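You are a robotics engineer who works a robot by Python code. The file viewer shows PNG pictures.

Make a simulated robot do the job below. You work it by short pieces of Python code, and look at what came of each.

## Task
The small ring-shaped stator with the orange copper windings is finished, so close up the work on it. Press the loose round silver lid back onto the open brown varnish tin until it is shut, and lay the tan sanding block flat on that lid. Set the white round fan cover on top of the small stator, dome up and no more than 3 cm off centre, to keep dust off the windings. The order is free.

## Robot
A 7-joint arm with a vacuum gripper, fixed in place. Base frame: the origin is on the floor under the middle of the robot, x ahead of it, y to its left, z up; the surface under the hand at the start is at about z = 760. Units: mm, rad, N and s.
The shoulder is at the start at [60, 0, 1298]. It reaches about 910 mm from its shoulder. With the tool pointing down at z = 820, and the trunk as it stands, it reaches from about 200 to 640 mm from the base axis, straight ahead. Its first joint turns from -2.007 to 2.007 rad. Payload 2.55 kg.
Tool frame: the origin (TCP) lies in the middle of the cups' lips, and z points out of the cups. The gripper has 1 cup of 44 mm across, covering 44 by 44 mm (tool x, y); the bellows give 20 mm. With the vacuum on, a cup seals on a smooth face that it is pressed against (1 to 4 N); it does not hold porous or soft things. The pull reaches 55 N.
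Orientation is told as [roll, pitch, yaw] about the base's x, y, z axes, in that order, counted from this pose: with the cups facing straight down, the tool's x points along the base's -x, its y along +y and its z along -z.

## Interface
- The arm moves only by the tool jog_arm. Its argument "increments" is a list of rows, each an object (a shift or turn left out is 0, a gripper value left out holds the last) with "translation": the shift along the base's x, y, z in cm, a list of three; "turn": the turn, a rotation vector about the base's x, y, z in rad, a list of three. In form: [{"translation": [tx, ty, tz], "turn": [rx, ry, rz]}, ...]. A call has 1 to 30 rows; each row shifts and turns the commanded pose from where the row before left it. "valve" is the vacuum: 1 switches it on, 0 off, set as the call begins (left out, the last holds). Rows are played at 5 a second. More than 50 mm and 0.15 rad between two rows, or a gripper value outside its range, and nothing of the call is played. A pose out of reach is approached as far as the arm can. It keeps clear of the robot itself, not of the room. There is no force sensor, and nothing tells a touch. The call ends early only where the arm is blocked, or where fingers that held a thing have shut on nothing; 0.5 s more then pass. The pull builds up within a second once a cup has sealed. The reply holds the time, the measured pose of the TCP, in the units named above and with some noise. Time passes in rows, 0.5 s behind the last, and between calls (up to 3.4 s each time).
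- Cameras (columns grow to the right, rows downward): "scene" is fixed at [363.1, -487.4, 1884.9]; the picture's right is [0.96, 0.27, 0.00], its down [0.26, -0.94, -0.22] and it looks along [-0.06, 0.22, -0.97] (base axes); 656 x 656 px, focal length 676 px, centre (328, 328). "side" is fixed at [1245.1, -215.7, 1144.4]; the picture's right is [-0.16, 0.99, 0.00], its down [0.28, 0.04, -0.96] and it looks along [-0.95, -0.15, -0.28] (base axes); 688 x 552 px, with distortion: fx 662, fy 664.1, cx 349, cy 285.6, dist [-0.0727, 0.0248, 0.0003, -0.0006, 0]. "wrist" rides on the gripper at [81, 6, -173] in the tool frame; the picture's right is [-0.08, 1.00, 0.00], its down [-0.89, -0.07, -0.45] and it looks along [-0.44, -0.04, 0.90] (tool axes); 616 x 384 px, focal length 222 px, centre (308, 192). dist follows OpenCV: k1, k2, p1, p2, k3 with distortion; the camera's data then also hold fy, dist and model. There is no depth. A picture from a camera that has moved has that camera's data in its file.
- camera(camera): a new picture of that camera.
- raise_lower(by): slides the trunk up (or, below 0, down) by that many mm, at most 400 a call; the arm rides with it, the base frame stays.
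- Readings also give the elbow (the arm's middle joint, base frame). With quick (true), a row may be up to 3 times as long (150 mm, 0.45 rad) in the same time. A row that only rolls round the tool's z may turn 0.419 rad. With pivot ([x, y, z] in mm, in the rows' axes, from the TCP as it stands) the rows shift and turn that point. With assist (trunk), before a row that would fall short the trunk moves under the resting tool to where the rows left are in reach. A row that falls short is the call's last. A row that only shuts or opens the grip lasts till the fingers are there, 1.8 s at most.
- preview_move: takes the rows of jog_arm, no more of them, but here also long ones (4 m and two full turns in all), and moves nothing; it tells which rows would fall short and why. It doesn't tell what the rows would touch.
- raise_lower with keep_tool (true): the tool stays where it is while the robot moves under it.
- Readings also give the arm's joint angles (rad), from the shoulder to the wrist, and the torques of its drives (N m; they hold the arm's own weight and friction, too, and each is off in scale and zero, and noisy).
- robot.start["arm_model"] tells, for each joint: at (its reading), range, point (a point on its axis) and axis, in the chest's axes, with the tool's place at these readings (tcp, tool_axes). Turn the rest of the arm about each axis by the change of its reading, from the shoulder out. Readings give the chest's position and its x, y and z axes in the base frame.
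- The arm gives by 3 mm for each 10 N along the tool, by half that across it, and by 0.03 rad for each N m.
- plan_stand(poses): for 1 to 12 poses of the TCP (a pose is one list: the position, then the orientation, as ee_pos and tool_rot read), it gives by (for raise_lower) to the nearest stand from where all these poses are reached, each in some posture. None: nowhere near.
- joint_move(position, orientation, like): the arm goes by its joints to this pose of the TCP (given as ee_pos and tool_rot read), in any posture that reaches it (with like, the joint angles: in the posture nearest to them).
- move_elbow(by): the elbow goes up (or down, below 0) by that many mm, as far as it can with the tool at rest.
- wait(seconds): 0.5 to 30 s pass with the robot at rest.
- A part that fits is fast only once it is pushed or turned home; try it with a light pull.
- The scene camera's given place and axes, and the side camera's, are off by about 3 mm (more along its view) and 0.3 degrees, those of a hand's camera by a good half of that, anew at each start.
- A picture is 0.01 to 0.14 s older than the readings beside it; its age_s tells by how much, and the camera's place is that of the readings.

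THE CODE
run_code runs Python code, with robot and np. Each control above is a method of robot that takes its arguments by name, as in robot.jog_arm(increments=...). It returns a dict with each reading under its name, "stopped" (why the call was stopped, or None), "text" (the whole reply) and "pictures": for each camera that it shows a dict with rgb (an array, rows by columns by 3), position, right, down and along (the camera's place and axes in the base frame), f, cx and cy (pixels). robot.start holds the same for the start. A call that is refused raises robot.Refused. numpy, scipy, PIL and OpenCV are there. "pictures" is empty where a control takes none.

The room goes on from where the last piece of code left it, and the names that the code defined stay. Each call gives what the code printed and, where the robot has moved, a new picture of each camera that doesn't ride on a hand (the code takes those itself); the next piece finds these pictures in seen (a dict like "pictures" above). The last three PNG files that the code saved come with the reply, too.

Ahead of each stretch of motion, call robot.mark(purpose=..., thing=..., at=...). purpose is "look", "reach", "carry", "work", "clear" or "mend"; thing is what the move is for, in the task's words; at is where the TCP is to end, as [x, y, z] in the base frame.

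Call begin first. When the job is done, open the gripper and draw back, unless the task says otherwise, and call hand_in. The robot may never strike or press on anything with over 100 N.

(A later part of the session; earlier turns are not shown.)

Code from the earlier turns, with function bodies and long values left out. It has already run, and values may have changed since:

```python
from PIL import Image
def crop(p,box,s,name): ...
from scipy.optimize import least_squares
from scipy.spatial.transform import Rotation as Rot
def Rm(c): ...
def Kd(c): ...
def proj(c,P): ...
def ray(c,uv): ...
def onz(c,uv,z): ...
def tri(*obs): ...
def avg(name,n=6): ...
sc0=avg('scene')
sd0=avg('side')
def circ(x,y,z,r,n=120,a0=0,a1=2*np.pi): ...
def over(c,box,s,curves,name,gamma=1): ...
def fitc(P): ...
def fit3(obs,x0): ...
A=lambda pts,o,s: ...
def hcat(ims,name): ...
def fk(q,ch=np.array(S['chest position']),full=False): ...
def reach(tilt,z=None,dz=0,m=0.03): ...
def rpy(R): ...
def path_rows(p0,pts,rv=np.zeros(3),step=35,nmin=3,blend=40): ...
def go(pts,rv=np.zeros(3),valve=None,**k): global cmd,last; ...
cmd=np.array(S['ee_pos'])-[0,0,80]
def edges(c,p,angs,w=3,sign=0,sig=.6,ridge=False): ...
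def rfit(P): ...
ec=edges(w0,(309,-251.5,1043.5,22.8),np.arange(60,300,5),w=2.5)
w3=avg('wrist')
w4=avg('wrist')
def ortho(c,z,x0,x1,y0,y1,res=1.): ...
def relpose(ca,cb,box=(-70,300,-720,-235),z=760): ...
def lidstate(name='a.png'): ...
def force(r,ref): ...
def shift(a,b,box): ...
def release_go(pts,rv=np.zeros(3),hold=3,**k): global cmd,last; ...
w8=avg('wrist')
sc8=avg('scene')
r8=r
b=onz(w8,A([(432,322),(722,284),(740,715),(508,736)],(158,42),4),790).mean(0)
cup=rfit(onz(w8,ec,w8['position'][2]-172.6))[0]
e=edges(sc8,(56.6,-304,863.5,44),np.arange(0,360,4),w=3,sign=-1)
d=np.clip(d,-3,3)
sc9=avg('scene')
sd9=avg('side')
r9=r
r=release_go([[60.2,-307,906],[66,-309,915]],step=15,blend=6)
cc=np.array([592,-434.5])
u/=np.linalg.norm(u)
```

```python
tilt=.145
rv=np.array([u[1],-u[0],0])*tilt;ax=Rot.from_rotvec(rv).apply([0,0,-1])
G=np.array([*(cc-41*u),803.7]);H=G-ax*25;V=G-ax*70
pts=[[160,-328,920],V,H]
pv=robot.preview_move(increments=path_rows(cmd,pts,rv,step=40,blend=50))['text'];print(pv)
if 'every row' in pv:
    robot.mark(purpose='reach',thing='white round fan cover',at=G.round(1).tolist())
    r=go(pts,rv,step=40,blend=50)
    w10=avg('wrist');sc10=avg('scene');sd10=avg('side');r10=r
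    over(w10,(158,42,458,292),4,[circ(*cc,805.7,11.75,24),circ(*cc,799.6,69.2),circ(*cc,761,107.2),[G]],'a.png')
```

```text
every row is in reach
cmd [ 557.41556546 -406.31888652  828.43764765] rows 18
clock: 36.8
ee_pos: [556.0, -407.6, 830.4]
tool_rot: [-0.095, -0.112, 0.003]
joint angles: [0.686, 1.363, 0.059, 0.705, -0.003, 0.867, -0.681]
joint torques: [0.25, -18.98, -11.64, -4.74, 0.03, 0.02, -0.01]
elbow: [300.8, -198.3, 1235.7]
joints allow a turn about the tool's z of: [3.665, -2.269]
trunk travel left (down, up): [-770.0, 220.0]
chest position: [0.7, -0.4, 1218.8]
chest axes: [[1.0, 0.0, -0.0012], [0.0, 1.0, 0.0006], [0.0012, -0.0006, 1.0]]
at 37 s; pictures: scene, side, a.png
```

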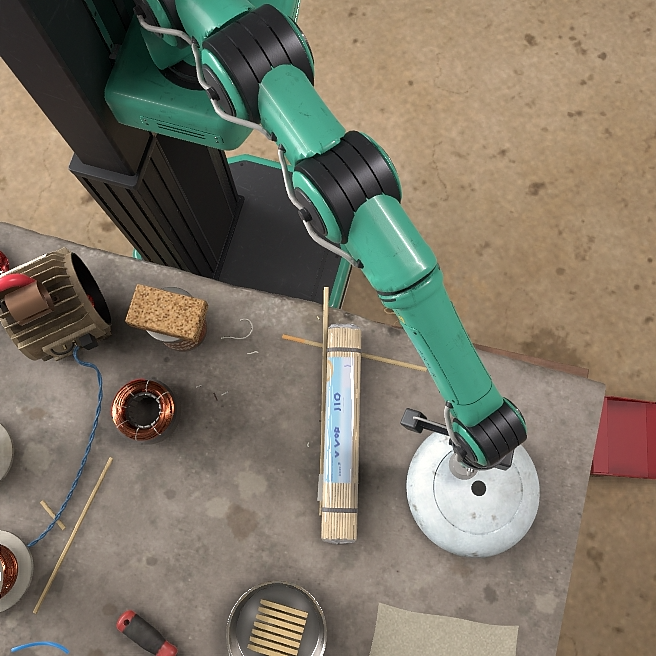

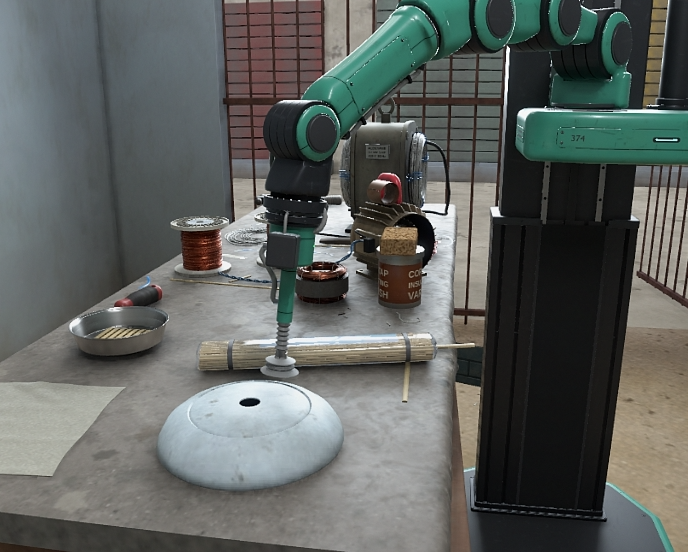

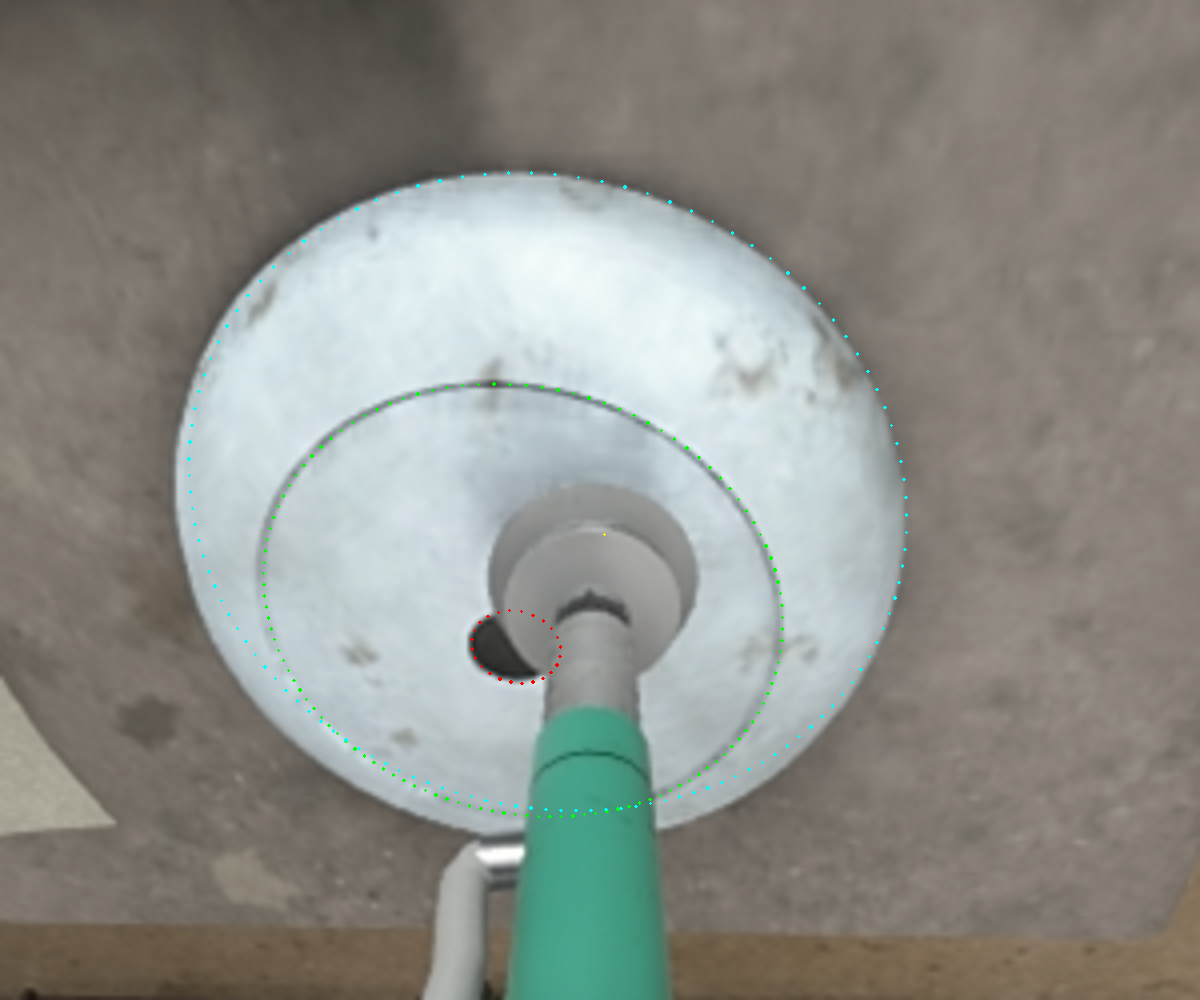

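```python
r=go([G+ax*4],valve=1,step=8)
print(force(r,r10))
w11=avg('wrist');sd11=avg('side');r11=r
hcat([over(w11,(158,42,458,292),3,[ec],None),over(sd11,(145,320,355,505),4,[],None)],'a.png')
```

```text
cmd [ 560.6639621  -408.9658413   799.74197638] rows 5
clock: 38.0
ee_pos: [556.8, -408.2, 805.7]
tool_rot: [-0.093, -0.108, 0.003]
joint angles: [0.686, 1.511, 0.005, 0.574, -0.003, 0.911, -0.682]
joint torques: [-3.0, 3.38, 6.35, 6.05, 0.95, 1.06, 0.04]
elbow: [306.7, -200.2, 1199.8]
joints allow a turn about the tool's z of: [3.665, -2.269]
trunk travel left (down, up): [-770.0, 220.0]
chest position: [-2.0, 1.2, 1217.3]
chest axes: [[1.0, 0.0, 0.0022], [0.0, 1.0, -0.0013], [-0.0022, 0.0013, 1.0]]
[  4.2   2.9 -36.1]
at 38 s; pictures: scene, side, a.png
```

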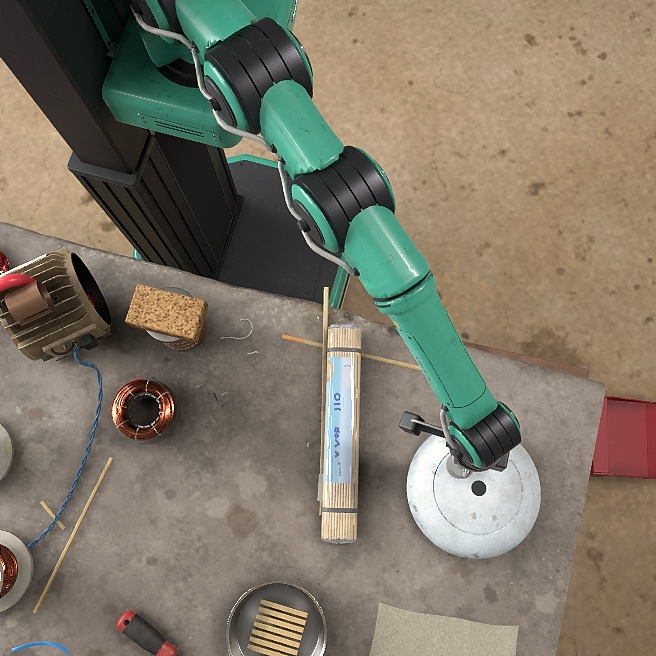

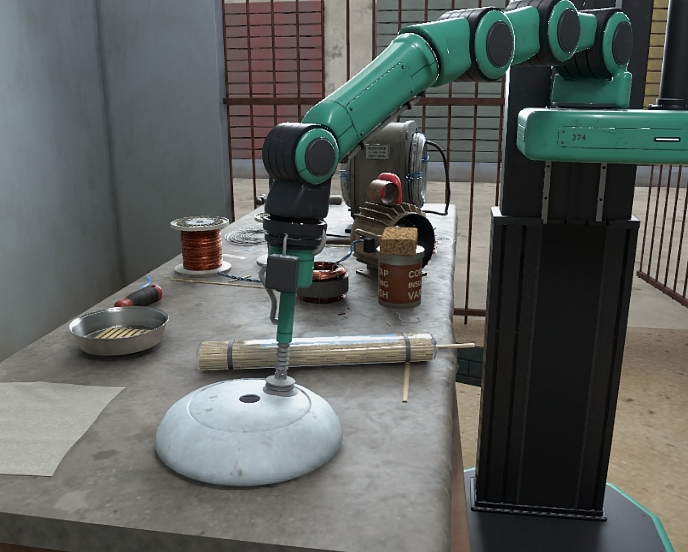

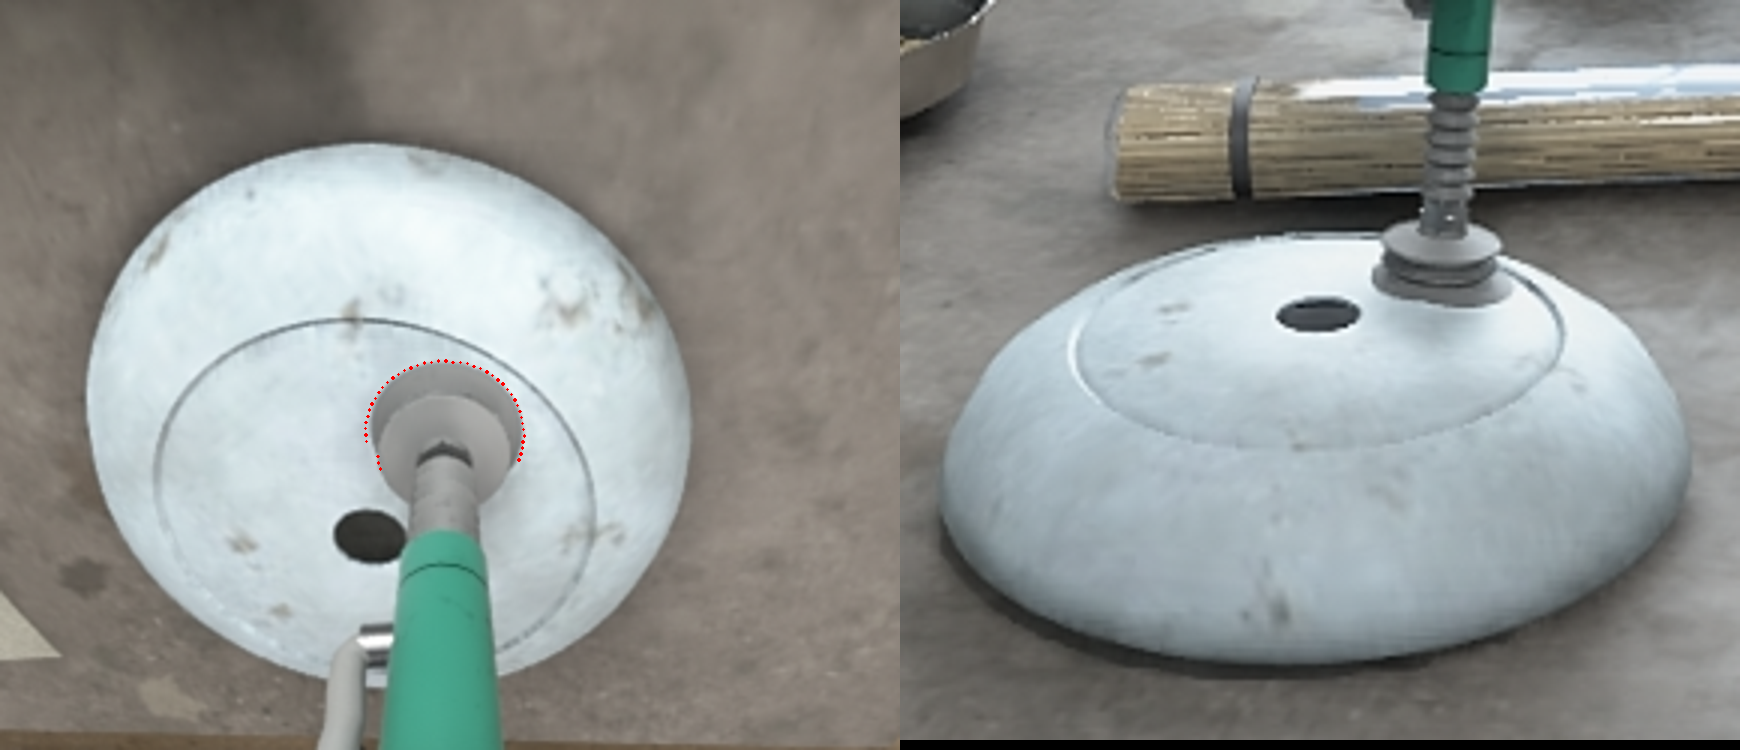

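```python
Rc=Rot.from_rotvec(rv);Rf=Rot.from_rotvec([0,0,-.8])*Rot.from_rotvec(np.array([u[1],-u[0],0])*.115)
drv=(Rf*Rc.inv()).as_rotvec()
pts=[[548,-400,886],[300,-442,888],[49.4,-433,884]]
pv=robot.preview_move(increments=path_rows(cmd,pts,drv,step=28,blend=40))['text'];print(pv)
if 'every row' in pv:
    robot.mark(purpose='carry',thing='white round fan cover',at=[49.5,-423,828])
    r=go(pts,drv,step=28,blend=40)
    w12=avg('wrist');sc12=avg('scene');sd12=avg('side');r12=r
    hcat([over(sc12,(40,270,240,490),4,[],None),over(sd12,(245,180,435,320),6,[],None)],'a.png')
    crop(w12,(0,0,616,384),2,'b.png')
```

```text
every row is in reach
cmd [  49.4 -433.   884. ] rows 27
clock: 44.4
ee_pos: [50.0, -432.9, 884.8]
tool_rot: [-0.07, -0.087, -0.799]
joint angles: [1.6, 0.489, 0.473, 1.686, 0.033, 0.382, -0.829]
joint torques: [-2.57, 1.03, 2.5, 2.93, 0.51, 0.88, 0.14]
elbow: [52.6, -221.7, 1415.5]
joints allow a turn about the tool's z of: [3.84, -2.094]
trunk travel left (down, up): [-770.0, 220.0]
chest position: [-1.9, 0.5, 1218.6]
chest axes: [[1.0, 0.0, 0.0014], [0.0, 1.0, -0.0011], [-0.0014, 0.0011, 1.0]]
at 44 s; pictures: scene, side, a.png, b.png
```

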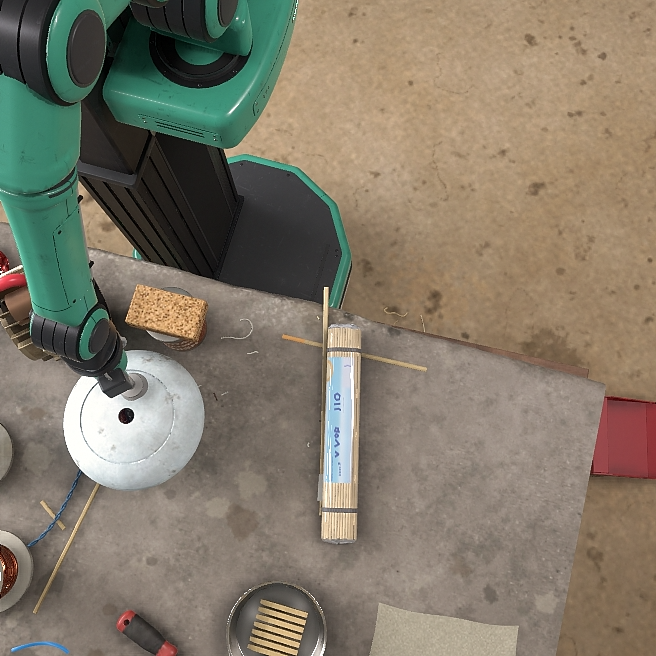

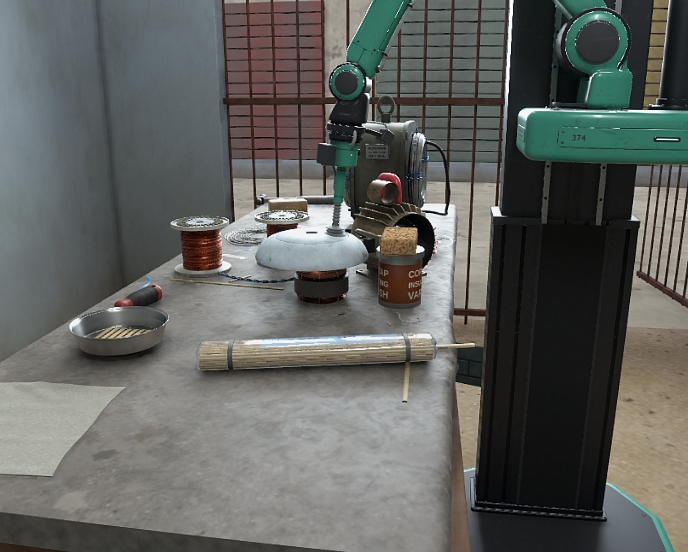

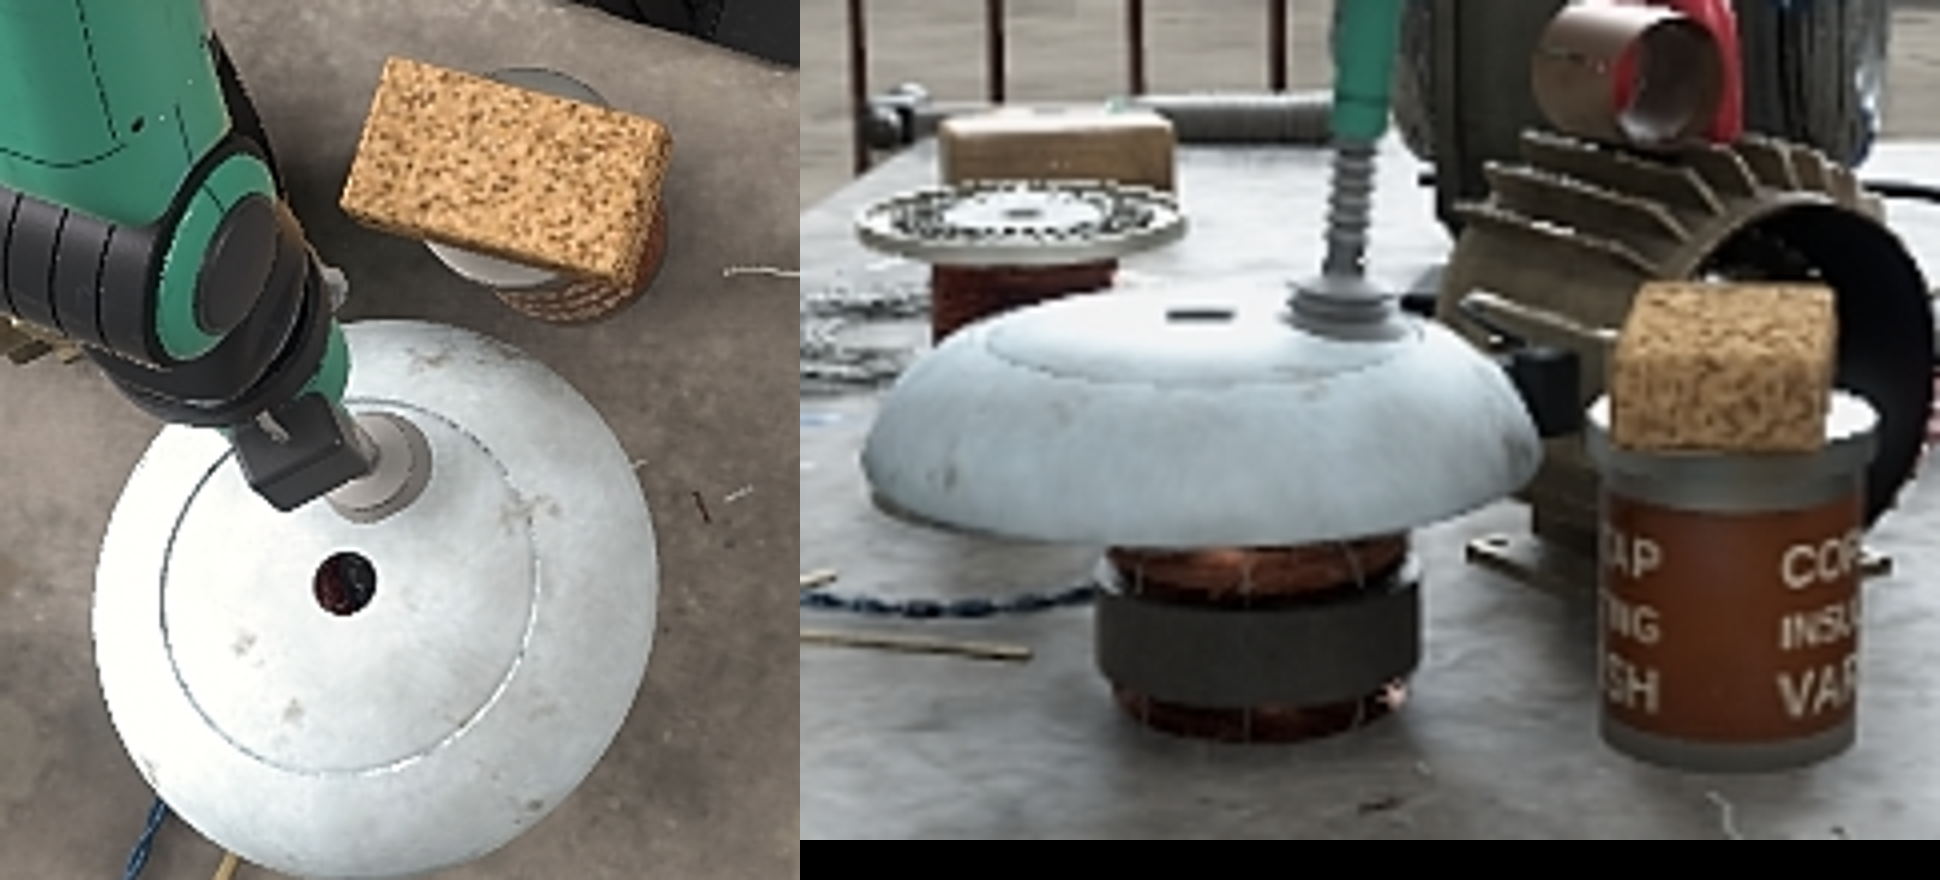

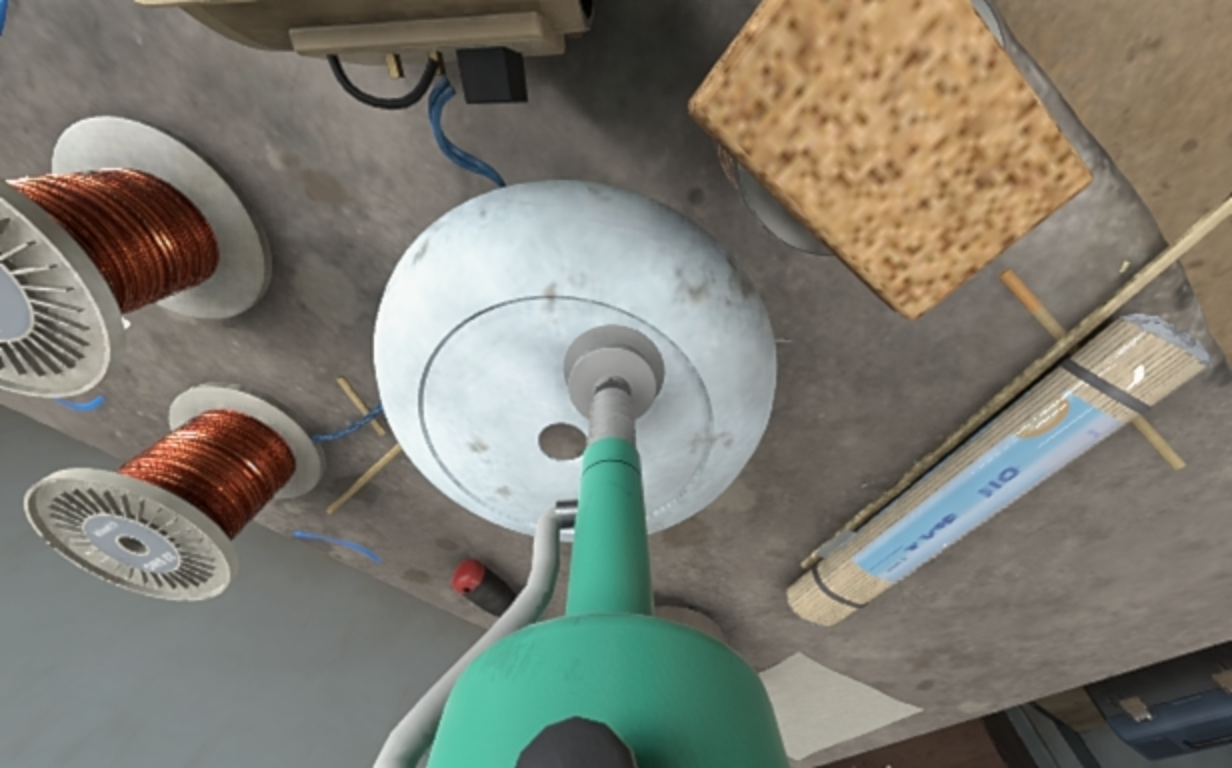

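```python
def fitcover(obs,x0):
    def res(p):
        o=[];R=Rot.from_rotvec([p[3],p[4],0])
        for c,uv,(dz,rr) in obs:
            C=proj(c,R.apply(circ(0,0,dz,rr,720))+p[:3]);uv=np.array(uv,float)
            i=np.linalg.norm(uv[:,None]-C[None],axis=2).argmin(1)
            t=C[(i+1)%720]-C[i-1];t/=np.linalg.norm(t,axis=1)[:,None];e=uv-C[i];o.append(e[:,0]*t[:,1]-e[:,1]*t[:,0])
        return np.concatenate(o)
    s=least_squares(res,x0,loss='soft_l1',f_scale=.5,x_scale=[1,1,1,.01,.01]);return s.x.round(3),s.fun.std().round(2)
HO,GR,RI=(0,11.75),(-6.1,69.2),(-43,107.2)
a=lambda p:A(p,(40,270),4);b_=lambda p:A(np.array(p)-[800,0],(245,180),6)
print(fitcover([(sc12,a([(313,583),(345,551),(377,583),(345,616)]),HO),(sc12,a([(163,590),(340,773),(536,585),(400,399),(215,715),(480,712)]),GR),(sc12,a([(93,610),(658,590),(400,319),(370,878)]),RI),
 (sd12,b_([(1166,316),(1234,315),(1200,308),(1200,323)]),HO),(sd12,b_([(988,335),(1200,384),(1424,335)]),GR),(sd12,b_([(860,465),(1542,455),(1200,547),(1000,535),(1420,528)]),RI)],[50,-472,887,0,0]))
print('stator (scene/side frame) 51.5 -457')
cab_s=A([(378,595),(375,635),(400,662),(450,675),(485,705),(500,760),(501,830),(488,920),(460,1030)],(0,230),5)
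cab_w=np.array([(474,0),(470,25),(450,47),(420,64),(380,76),(330,84),(270,89),(200,91),(120,84),(60,73),(0,53)])/2
Cw=np.concatenate([np.linspace(cab_w[i],cab_w[i+1],40) for i in range(len(cab_w)-1)])
for p in cab_s:
    zs=np.arange(750,860,1.);P=np.array([onz(sc0,p,z)[0]+[2.5,-5,0] for z in zs]);D=np.linalg.norm(proj(w3,P)[:,None]-Cw[None],axis=2).min(1);i=D.argmin()
    print(P[i].round(0),D[i].round(1),'dist',np.linalg.norm(P[i,:2]-[53,-466]).round())
```

```text
(array([ 5.13050e+01, -4.73226e+02,  8.86397e+02, -1.20000e-02,
        1.50000e-02]), np.float64(0.8))
stator (scene/side frame) 51.5 -457
[ -65. -402.  859.] 60.4 dist 134.0
[ -64. -413.  851.] 52.7 dist 129.0
[ -56. -419.  845.] 34.5 dist 119.0
[ -41. -418.  842.] 7.6 dist 105.0
[ -33. -423.  826.] 0.0 dist 96.0
[ -27. -438.  814.] 0.8 dist 85.0
[ -34. -458.  774.] 0.1 dist 87.0
[ -26. -487.  778.] 0.0 dist 82.0
[ -26. -523.  769.] 0.1 dist 97.0
at 44 s; pictures: none, as the robot has not moved
```

```python
def dense(p):p=np.array(p,float);return np.concatenate([np.linspace(p[i],p[i+1],40) for i in range(len(p)-1)])
Cd=dense(A([(620,100),(585,105),(562,122),(555,155),(540,180),(510,198),(480,213),(400,255),(270,296),(180,308),(90,305),(0,292)],(240,220),5))
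cab=[]
for p in dense(cab_s)[::20]:
    zs=np.arange(750,880,1.);P=np.array([onz(sc0,p,z)[0]+[0,-2,0] for z in zs]);D=np.linalg.norm(proj(sd0,P)[:,None]-Cd[None],axis=2).min(1);i=D.argmin()
    cab.append(P[i]+[2,-2,0]);print(P[i].round(0),D[i].round(1),'dist',np.linalg.norm(P[i,:2]-[51.5,-463]).round(),np.linalg.norm(P[i,:2]-[62,-467]).round())
hcat([over(w12,(170,0,310,120),6,[cab],None),over(w4,(60,0,300,160),4,[cab],None)],'a.png')
```

```text
[ -72. -398.  848.] 0.1 dist 139.0 150.0
[ -70. -404.  847.] 0.1 dist 135.0 146.0
[ -69. -410.  845.] 0.1 dist 132.0 143.0
[ -65. -413.  843.] 0.1 dist 127.0 138.0
[ -60. -416.  842.] 0.1 dist 121.0 132.0
[ -52. -415.  840.] 0.1 dist 114.0 126.0
[ -45. -415.  838.] 0.1 dist 108.0 119.0
[ -41. -418.  829.] 0.1 dist 103.0 115.0
[ -36. -420.  825.] 0.1 dist 98.0 109.0
[ -33. -428.  819.] 0.0 dist 92.0 103.0
[ -29. -435.  815.] 0.1 dist 85.0 97.0
[ -27. -446.  810.] 0.2 dist 80.0 92.0
[ -25. -456.  804.] 0.1 dist 77.0 88.0
[ -25. -470.  796.] 0.1 dist 77.0 87.0
[ -24. -484.  790.] 0.1 dist 79.0 88.0
[ -25. -502.  783.] 0.1 dist 86.0 94.0
at 44 s; pictures: a.png
```

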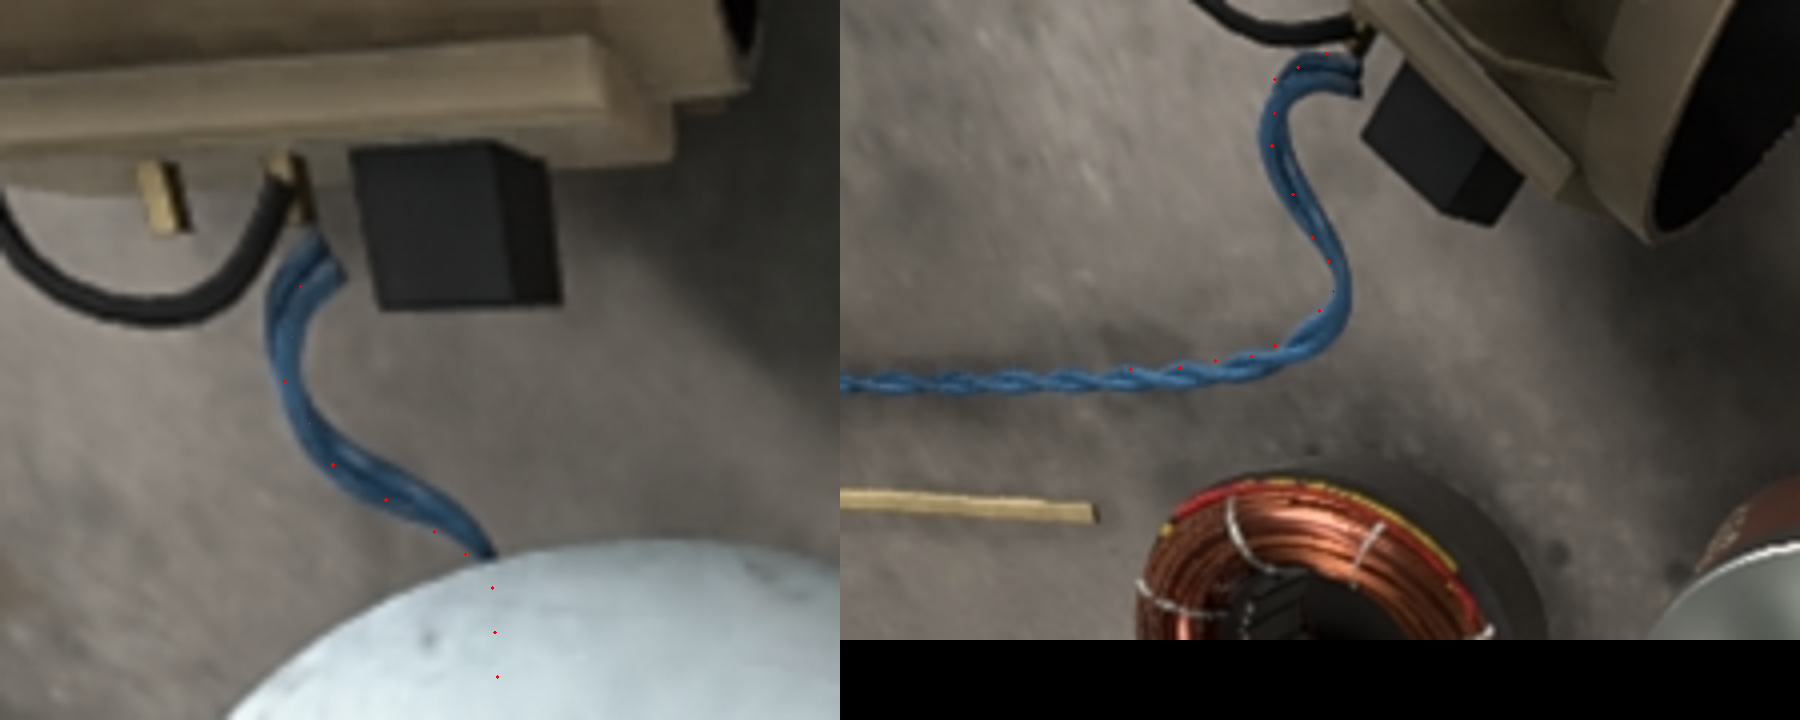

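```python
r=go([[53.4,-424,870],[53.4,-424,862]],rv=np.array([.008,-.008,0]),step=6,blend=4)
print(force(r,r12))
def look():
    w=avg('wrist');sc=avg('scene');sd=avg('side')
    hcat([over(sc,(40,270,240,490),4,[],None),over(sd,(245,180,435,320),6,[],None)],'a.png')
    over(w,(170,0,420,280),4,[ec],'b.png');print('cover shift in wrist picture',shift(w12,w,(225,200,295,250)),shift(w12,w,(240,130,370,162)));return w,sc,sd
w13,sc13,sd13=look();r13=r
```

```text
cmd [  53.4 -424.   862. ] rows 6
clock: 45.9
ee_pos: [52.4, -424.4, 863.9]
tool_rot: [-0.065, -0.09, -0.796]
joint angles: [1.597, 0.518, 0.499, 1.686, 0.059, 0.33, -0.853]
joint torques: [-1.53, 0.73, 2.86, 3.27, 0.45, 0.92, 0.08]
elbow: [53.8, -227.5, 1407.6]
joints allow a turn about the tool's z of: [3.84, -2.094]
trunk travel left (down, up): [-770.0, 220.0]
chest position: [-1.8, 0.4, 1218.6]
chest axes: [[1.0, 0.0, 0.0014], [0.0, 1.0, -0.0011], [-0.0014, 0.0011, 1.0]]
[-2.4  1.1  1.2]
cover shift in wrist picture (np.float64(0.125), np.float64(0.125), np.float32(0.99349076)) (np.float64(-0.125), np.float64(0.0), np.float32(0.98866814))
at 46 s; pictures: scene, side, a.png, b.png
```

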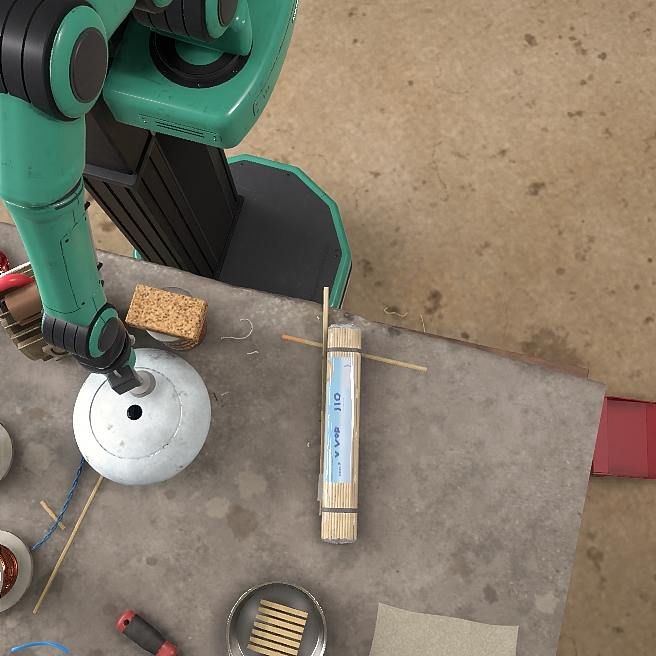

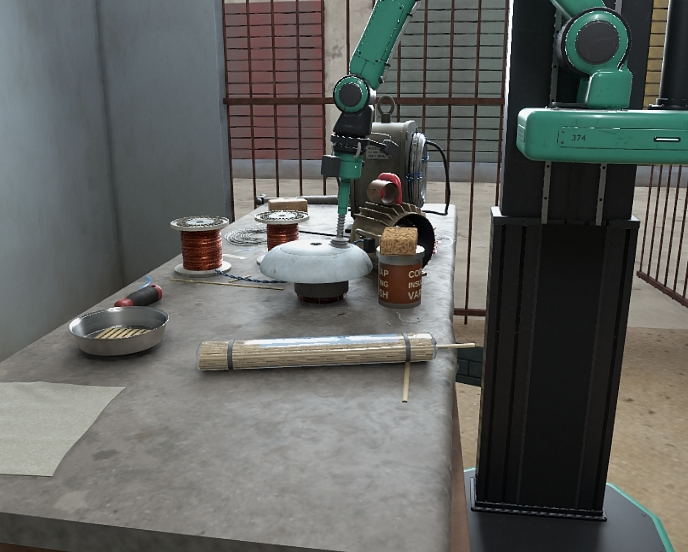

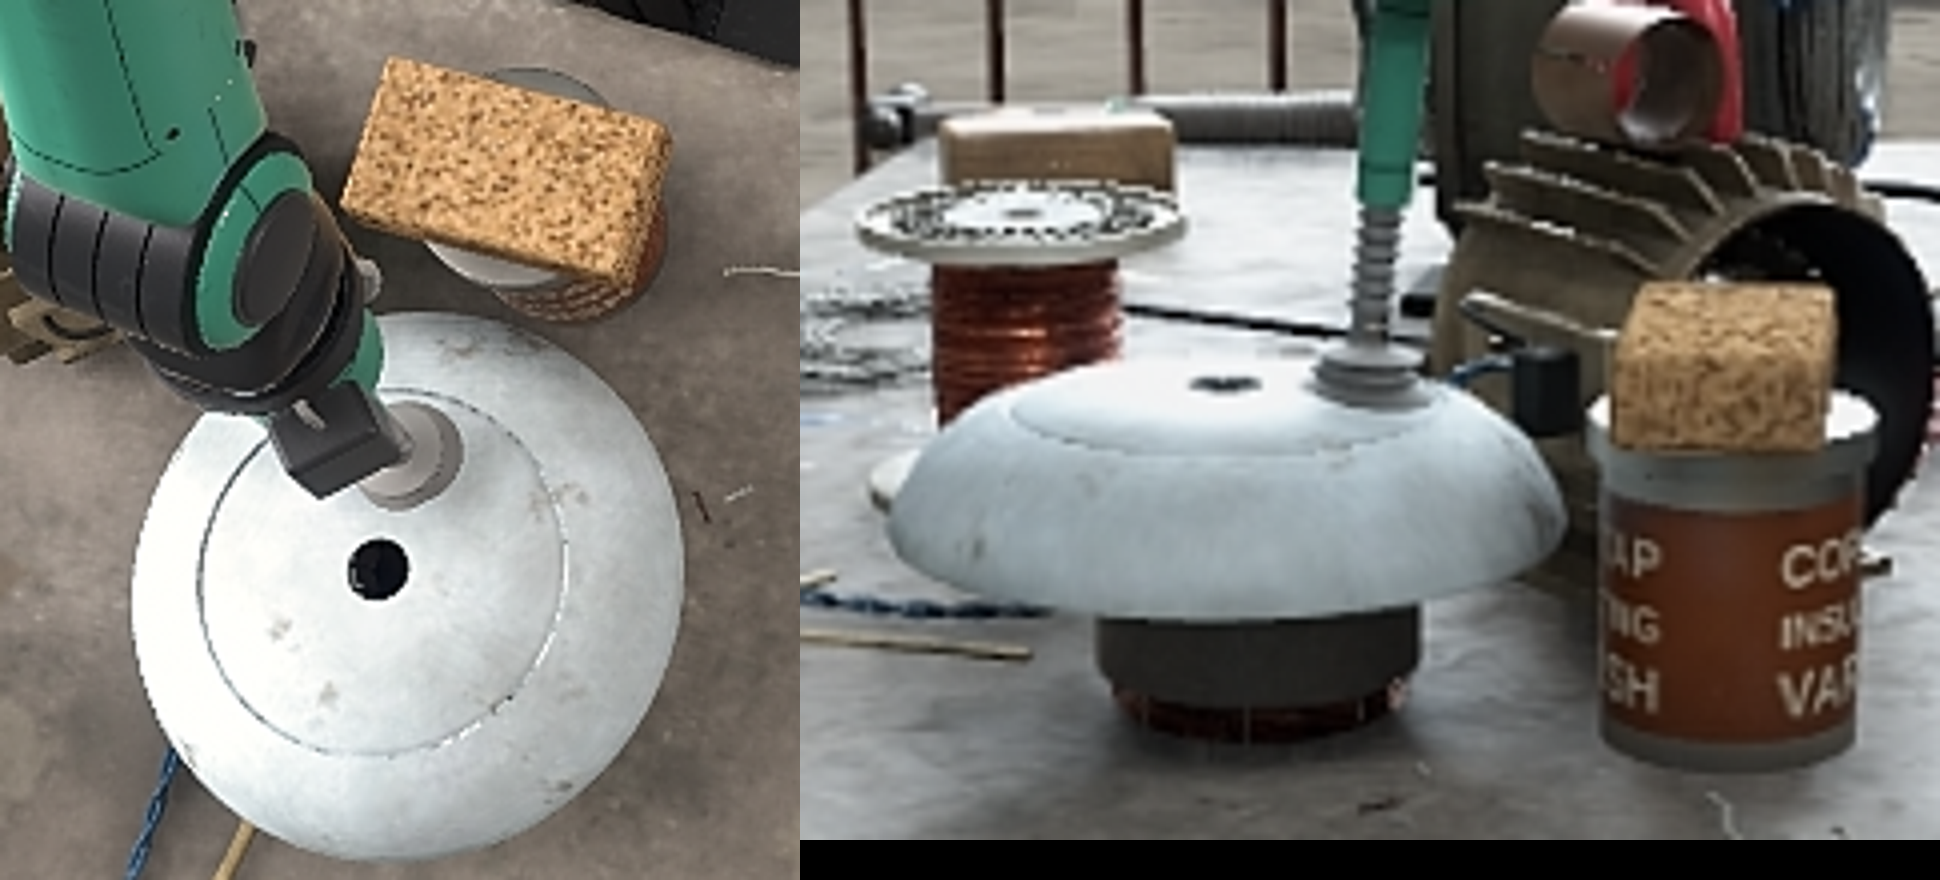

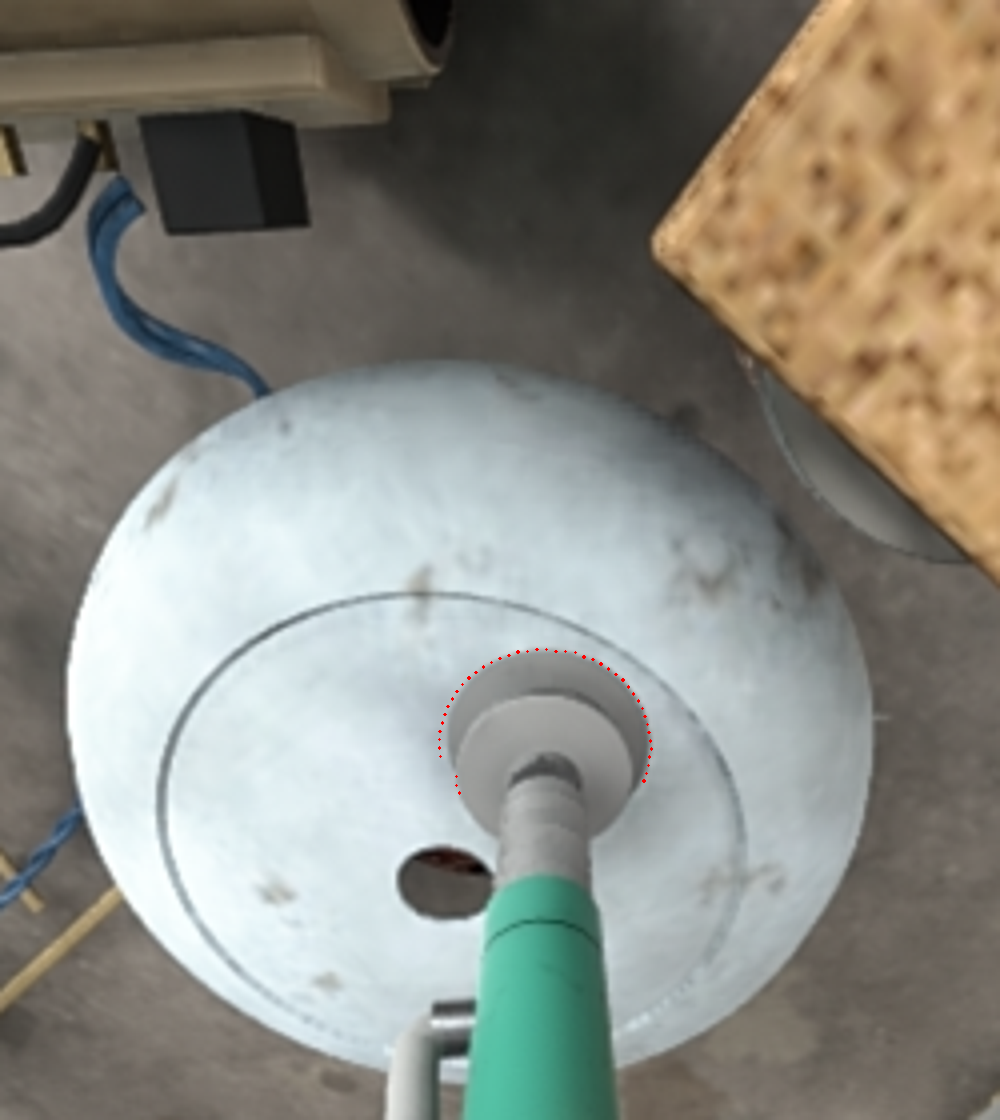

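```python
for z in (852,834,826):
    r=go([[53.4,-424,z]],step=5);f=force(r,r13);w=avg('wrist',3);s=shift(w12,w,(225,200,295,250));print(f,s)
    if r['stopped'] or f[2]<-5 or r['ee_pos'][2]-z>4 or max(abs(s[0]),abs(s[1]))>.6:break
w14,sc14,sd14=look();r14=r
```

```text
cmd [  53.4 -424.   852. ] rows 3
clock: 46.8
ee_pos: [53.3, -425.4, 852.9]
tool_rot: [-0.065, -0.09, -0.796]
joint angles: [1.597, 0.546, 0.508, 1.669, 0.063, 0.311, -0.857]
joint torques: [-1.62, 0.57, 2.99, 3.19, 0.4, 0.97, 0.08]
elbow: [55.6, -239.1, 1400.1]
joints allow a turn about the tool's z of: [3.84, -2.094]
trunk travel left (down, up): [-770.0, 220.0]
chest position: [-1.8, 0.4, 1218.6]
chest axes: [[1.0, 0.0, 0.0014], [0.0, 1.0, -0.0011], [-0.0014, 0.0011, 1.0]]
[0.2 0.1 0.3] (np.float64(0.125), np.float64(0.125), np.float32(0.9926931))
cmd [  53.4 -424.   834. ] rows 5
clock: 48.3
ee_pos: [52.4, -425.4, 835.3]
tool_rot: [-0.065, -0.092, -0.796]
joint angles: [1.599, 0.593, 0.522, 1.641, 0.075, 0.279, -0.871]
joint torques: [-1.51, 0.09, 2.83, 3.32, 0.38, 1.11, 0.11]
elbow: [53.3, -243.5, 1385.6]
joints allow a turn about the tool's z of: [3.84, -2.094]
trunk travel left (down, up): [-770.0, 220.0]
chest position: [-1.8, 0.3, 1218.6]
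chest axes: [[1.0, 0.0, 0.0014], [0.0, 1.0, -0.001], [-0.0014, 0.001, 1.0]]
[-0.1  1.   2.1] (np.float64(0.25), np.float64(0.125), np.float32(0.9881323))
cmd [  53.4 -424.   826. ] rows 3
clock: 49.8
ee_pos: [51.5, -425.3, 827.3]
tool_rot: [-0.062, -0.09, -0.799]
joint angles: [1.599, 0.614, 0.524, 1.625, 0.075, 0.271, -0.869]
joint torques: [-2.33, -0.25, 2.64, 3.19, 0.25, 0.81, 0.11]
elbow: [52.9, -246.7, 1380.9]
joints allow a turn about the tool's z of: [3.84, -2.094]
trunk travel left (down, up): [-770.0, 220.0]
chest position: [-1.8, 0.6, 1218.6]
chest axes: [[1.0, 0.0, 0.0014], [0.0, 1.0, -0.0012], [-0.0014, 0.0012, 1.0]]
[1.7 0.6 2.4] (np.float64(0.25), np.float64(0.125), np.float32(0.98735934))
cover shift in wrist picture (np.float64(0.25), np.float64(0.125), np.float32(0.98735154)) (np.float64(-0.125), np.float64(0.0), np.float32(0.97439826))
at 50 s; pictures: scene, side, a.png, b.png
```

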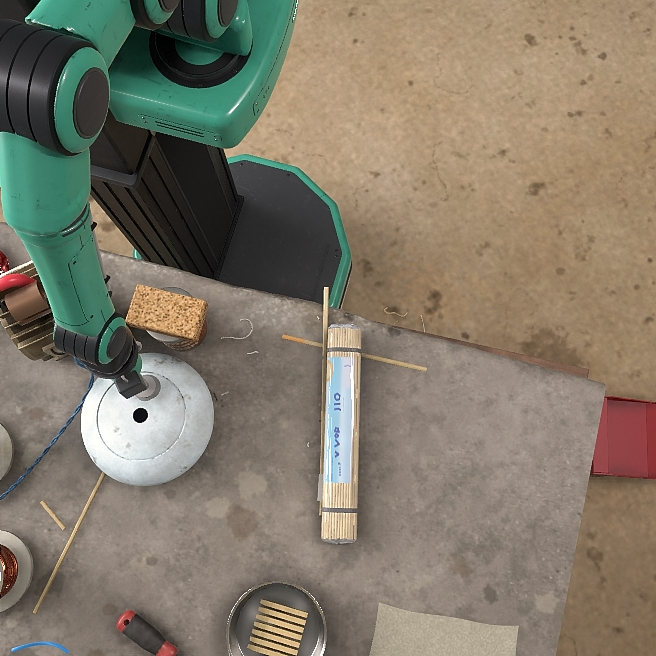

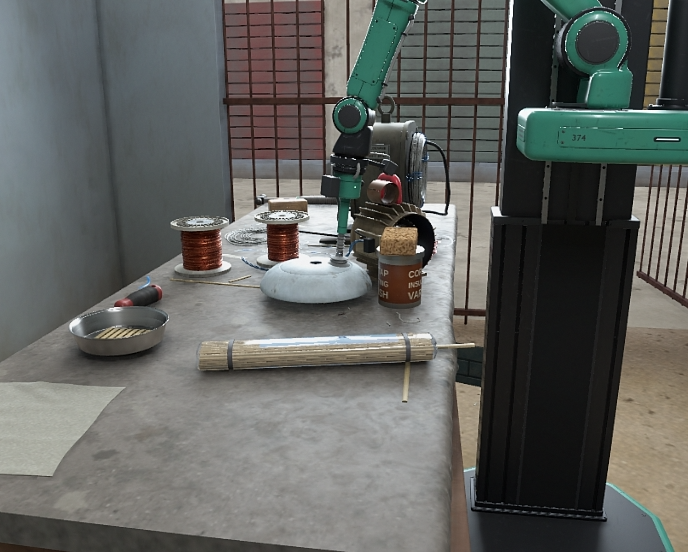

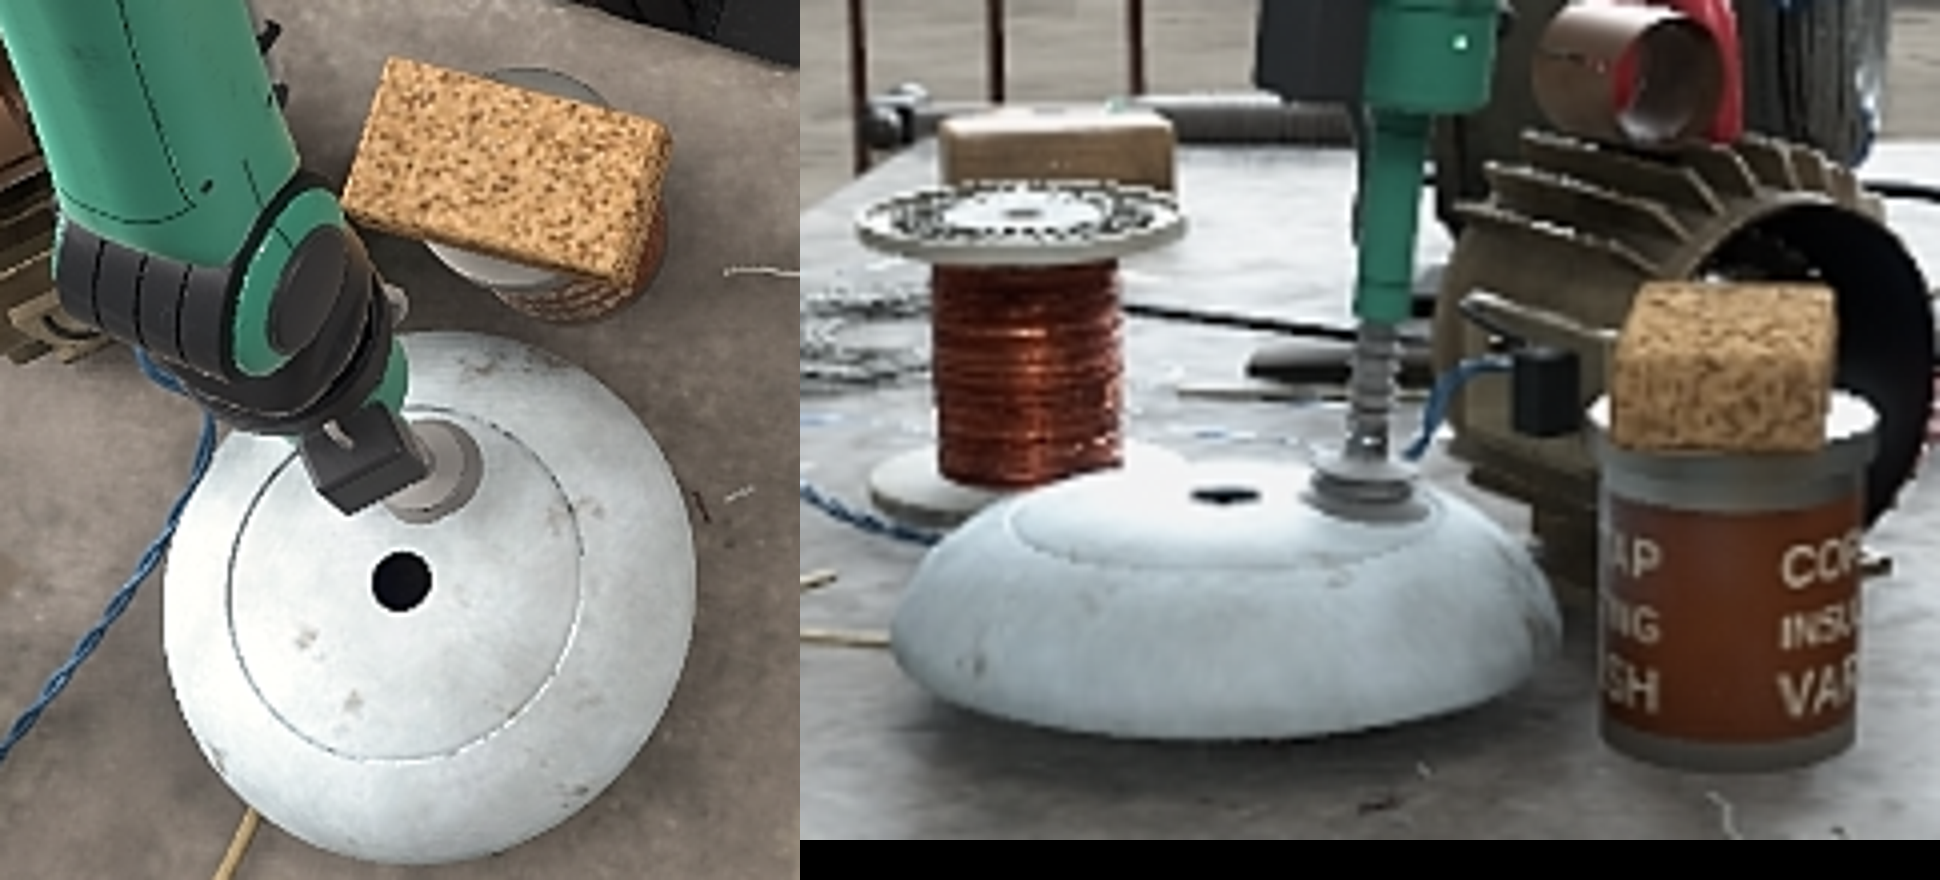

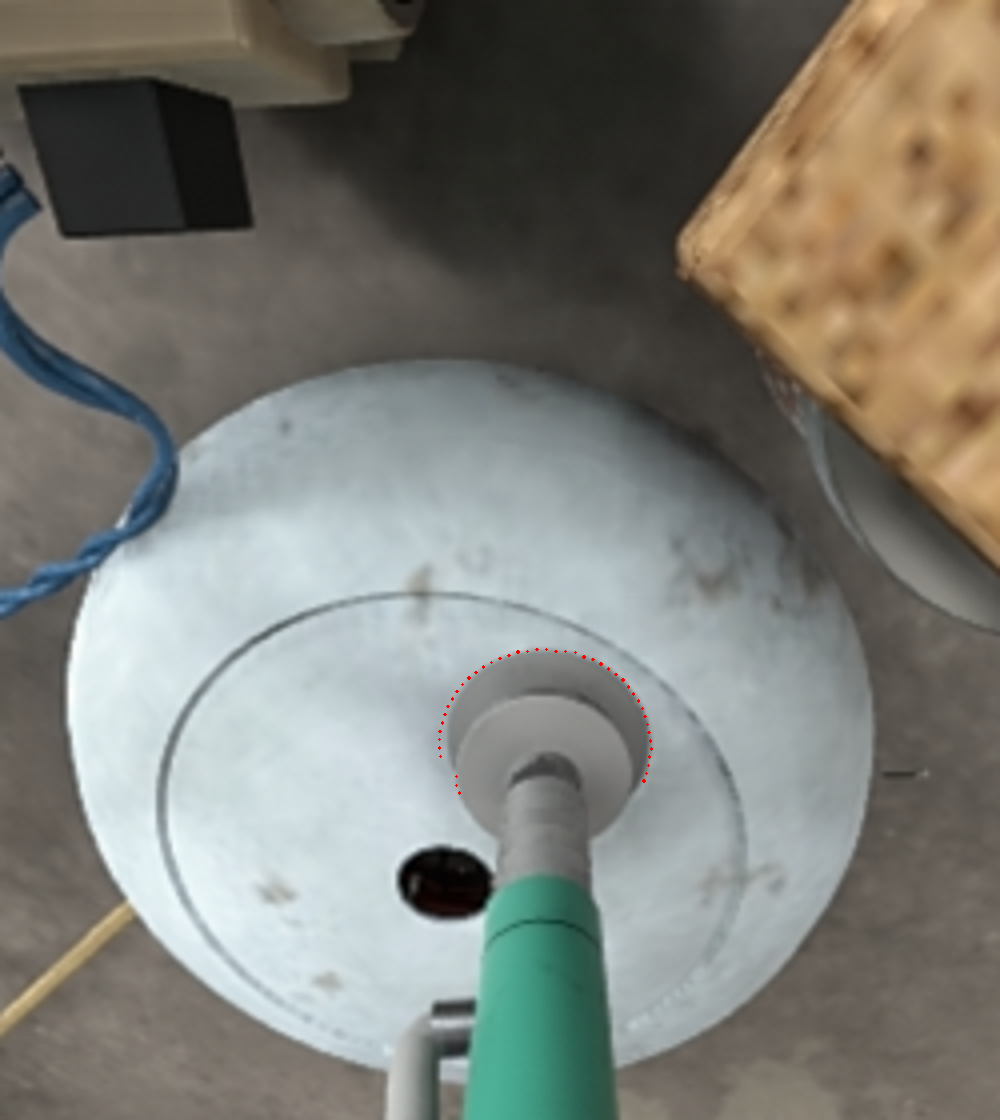

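```python
hcat([over(c,(0,320,140,600),4,[],None) for c in (sc0,sc13,sc14)],'a.png')
ims=[over(c,(150,200,390,310),5,[],None) for c in (sd0,sd14)]
o=Image.new('RGB',(1200,1100));o.paste(ims[0],(0,0));o.paste(ims[1],(0,550));o.save('b.png')
crop(w14,(0,0,616,384),2,'c.png')
```

```text
at 50 s; pictures: a.png, b.png, c.png
```

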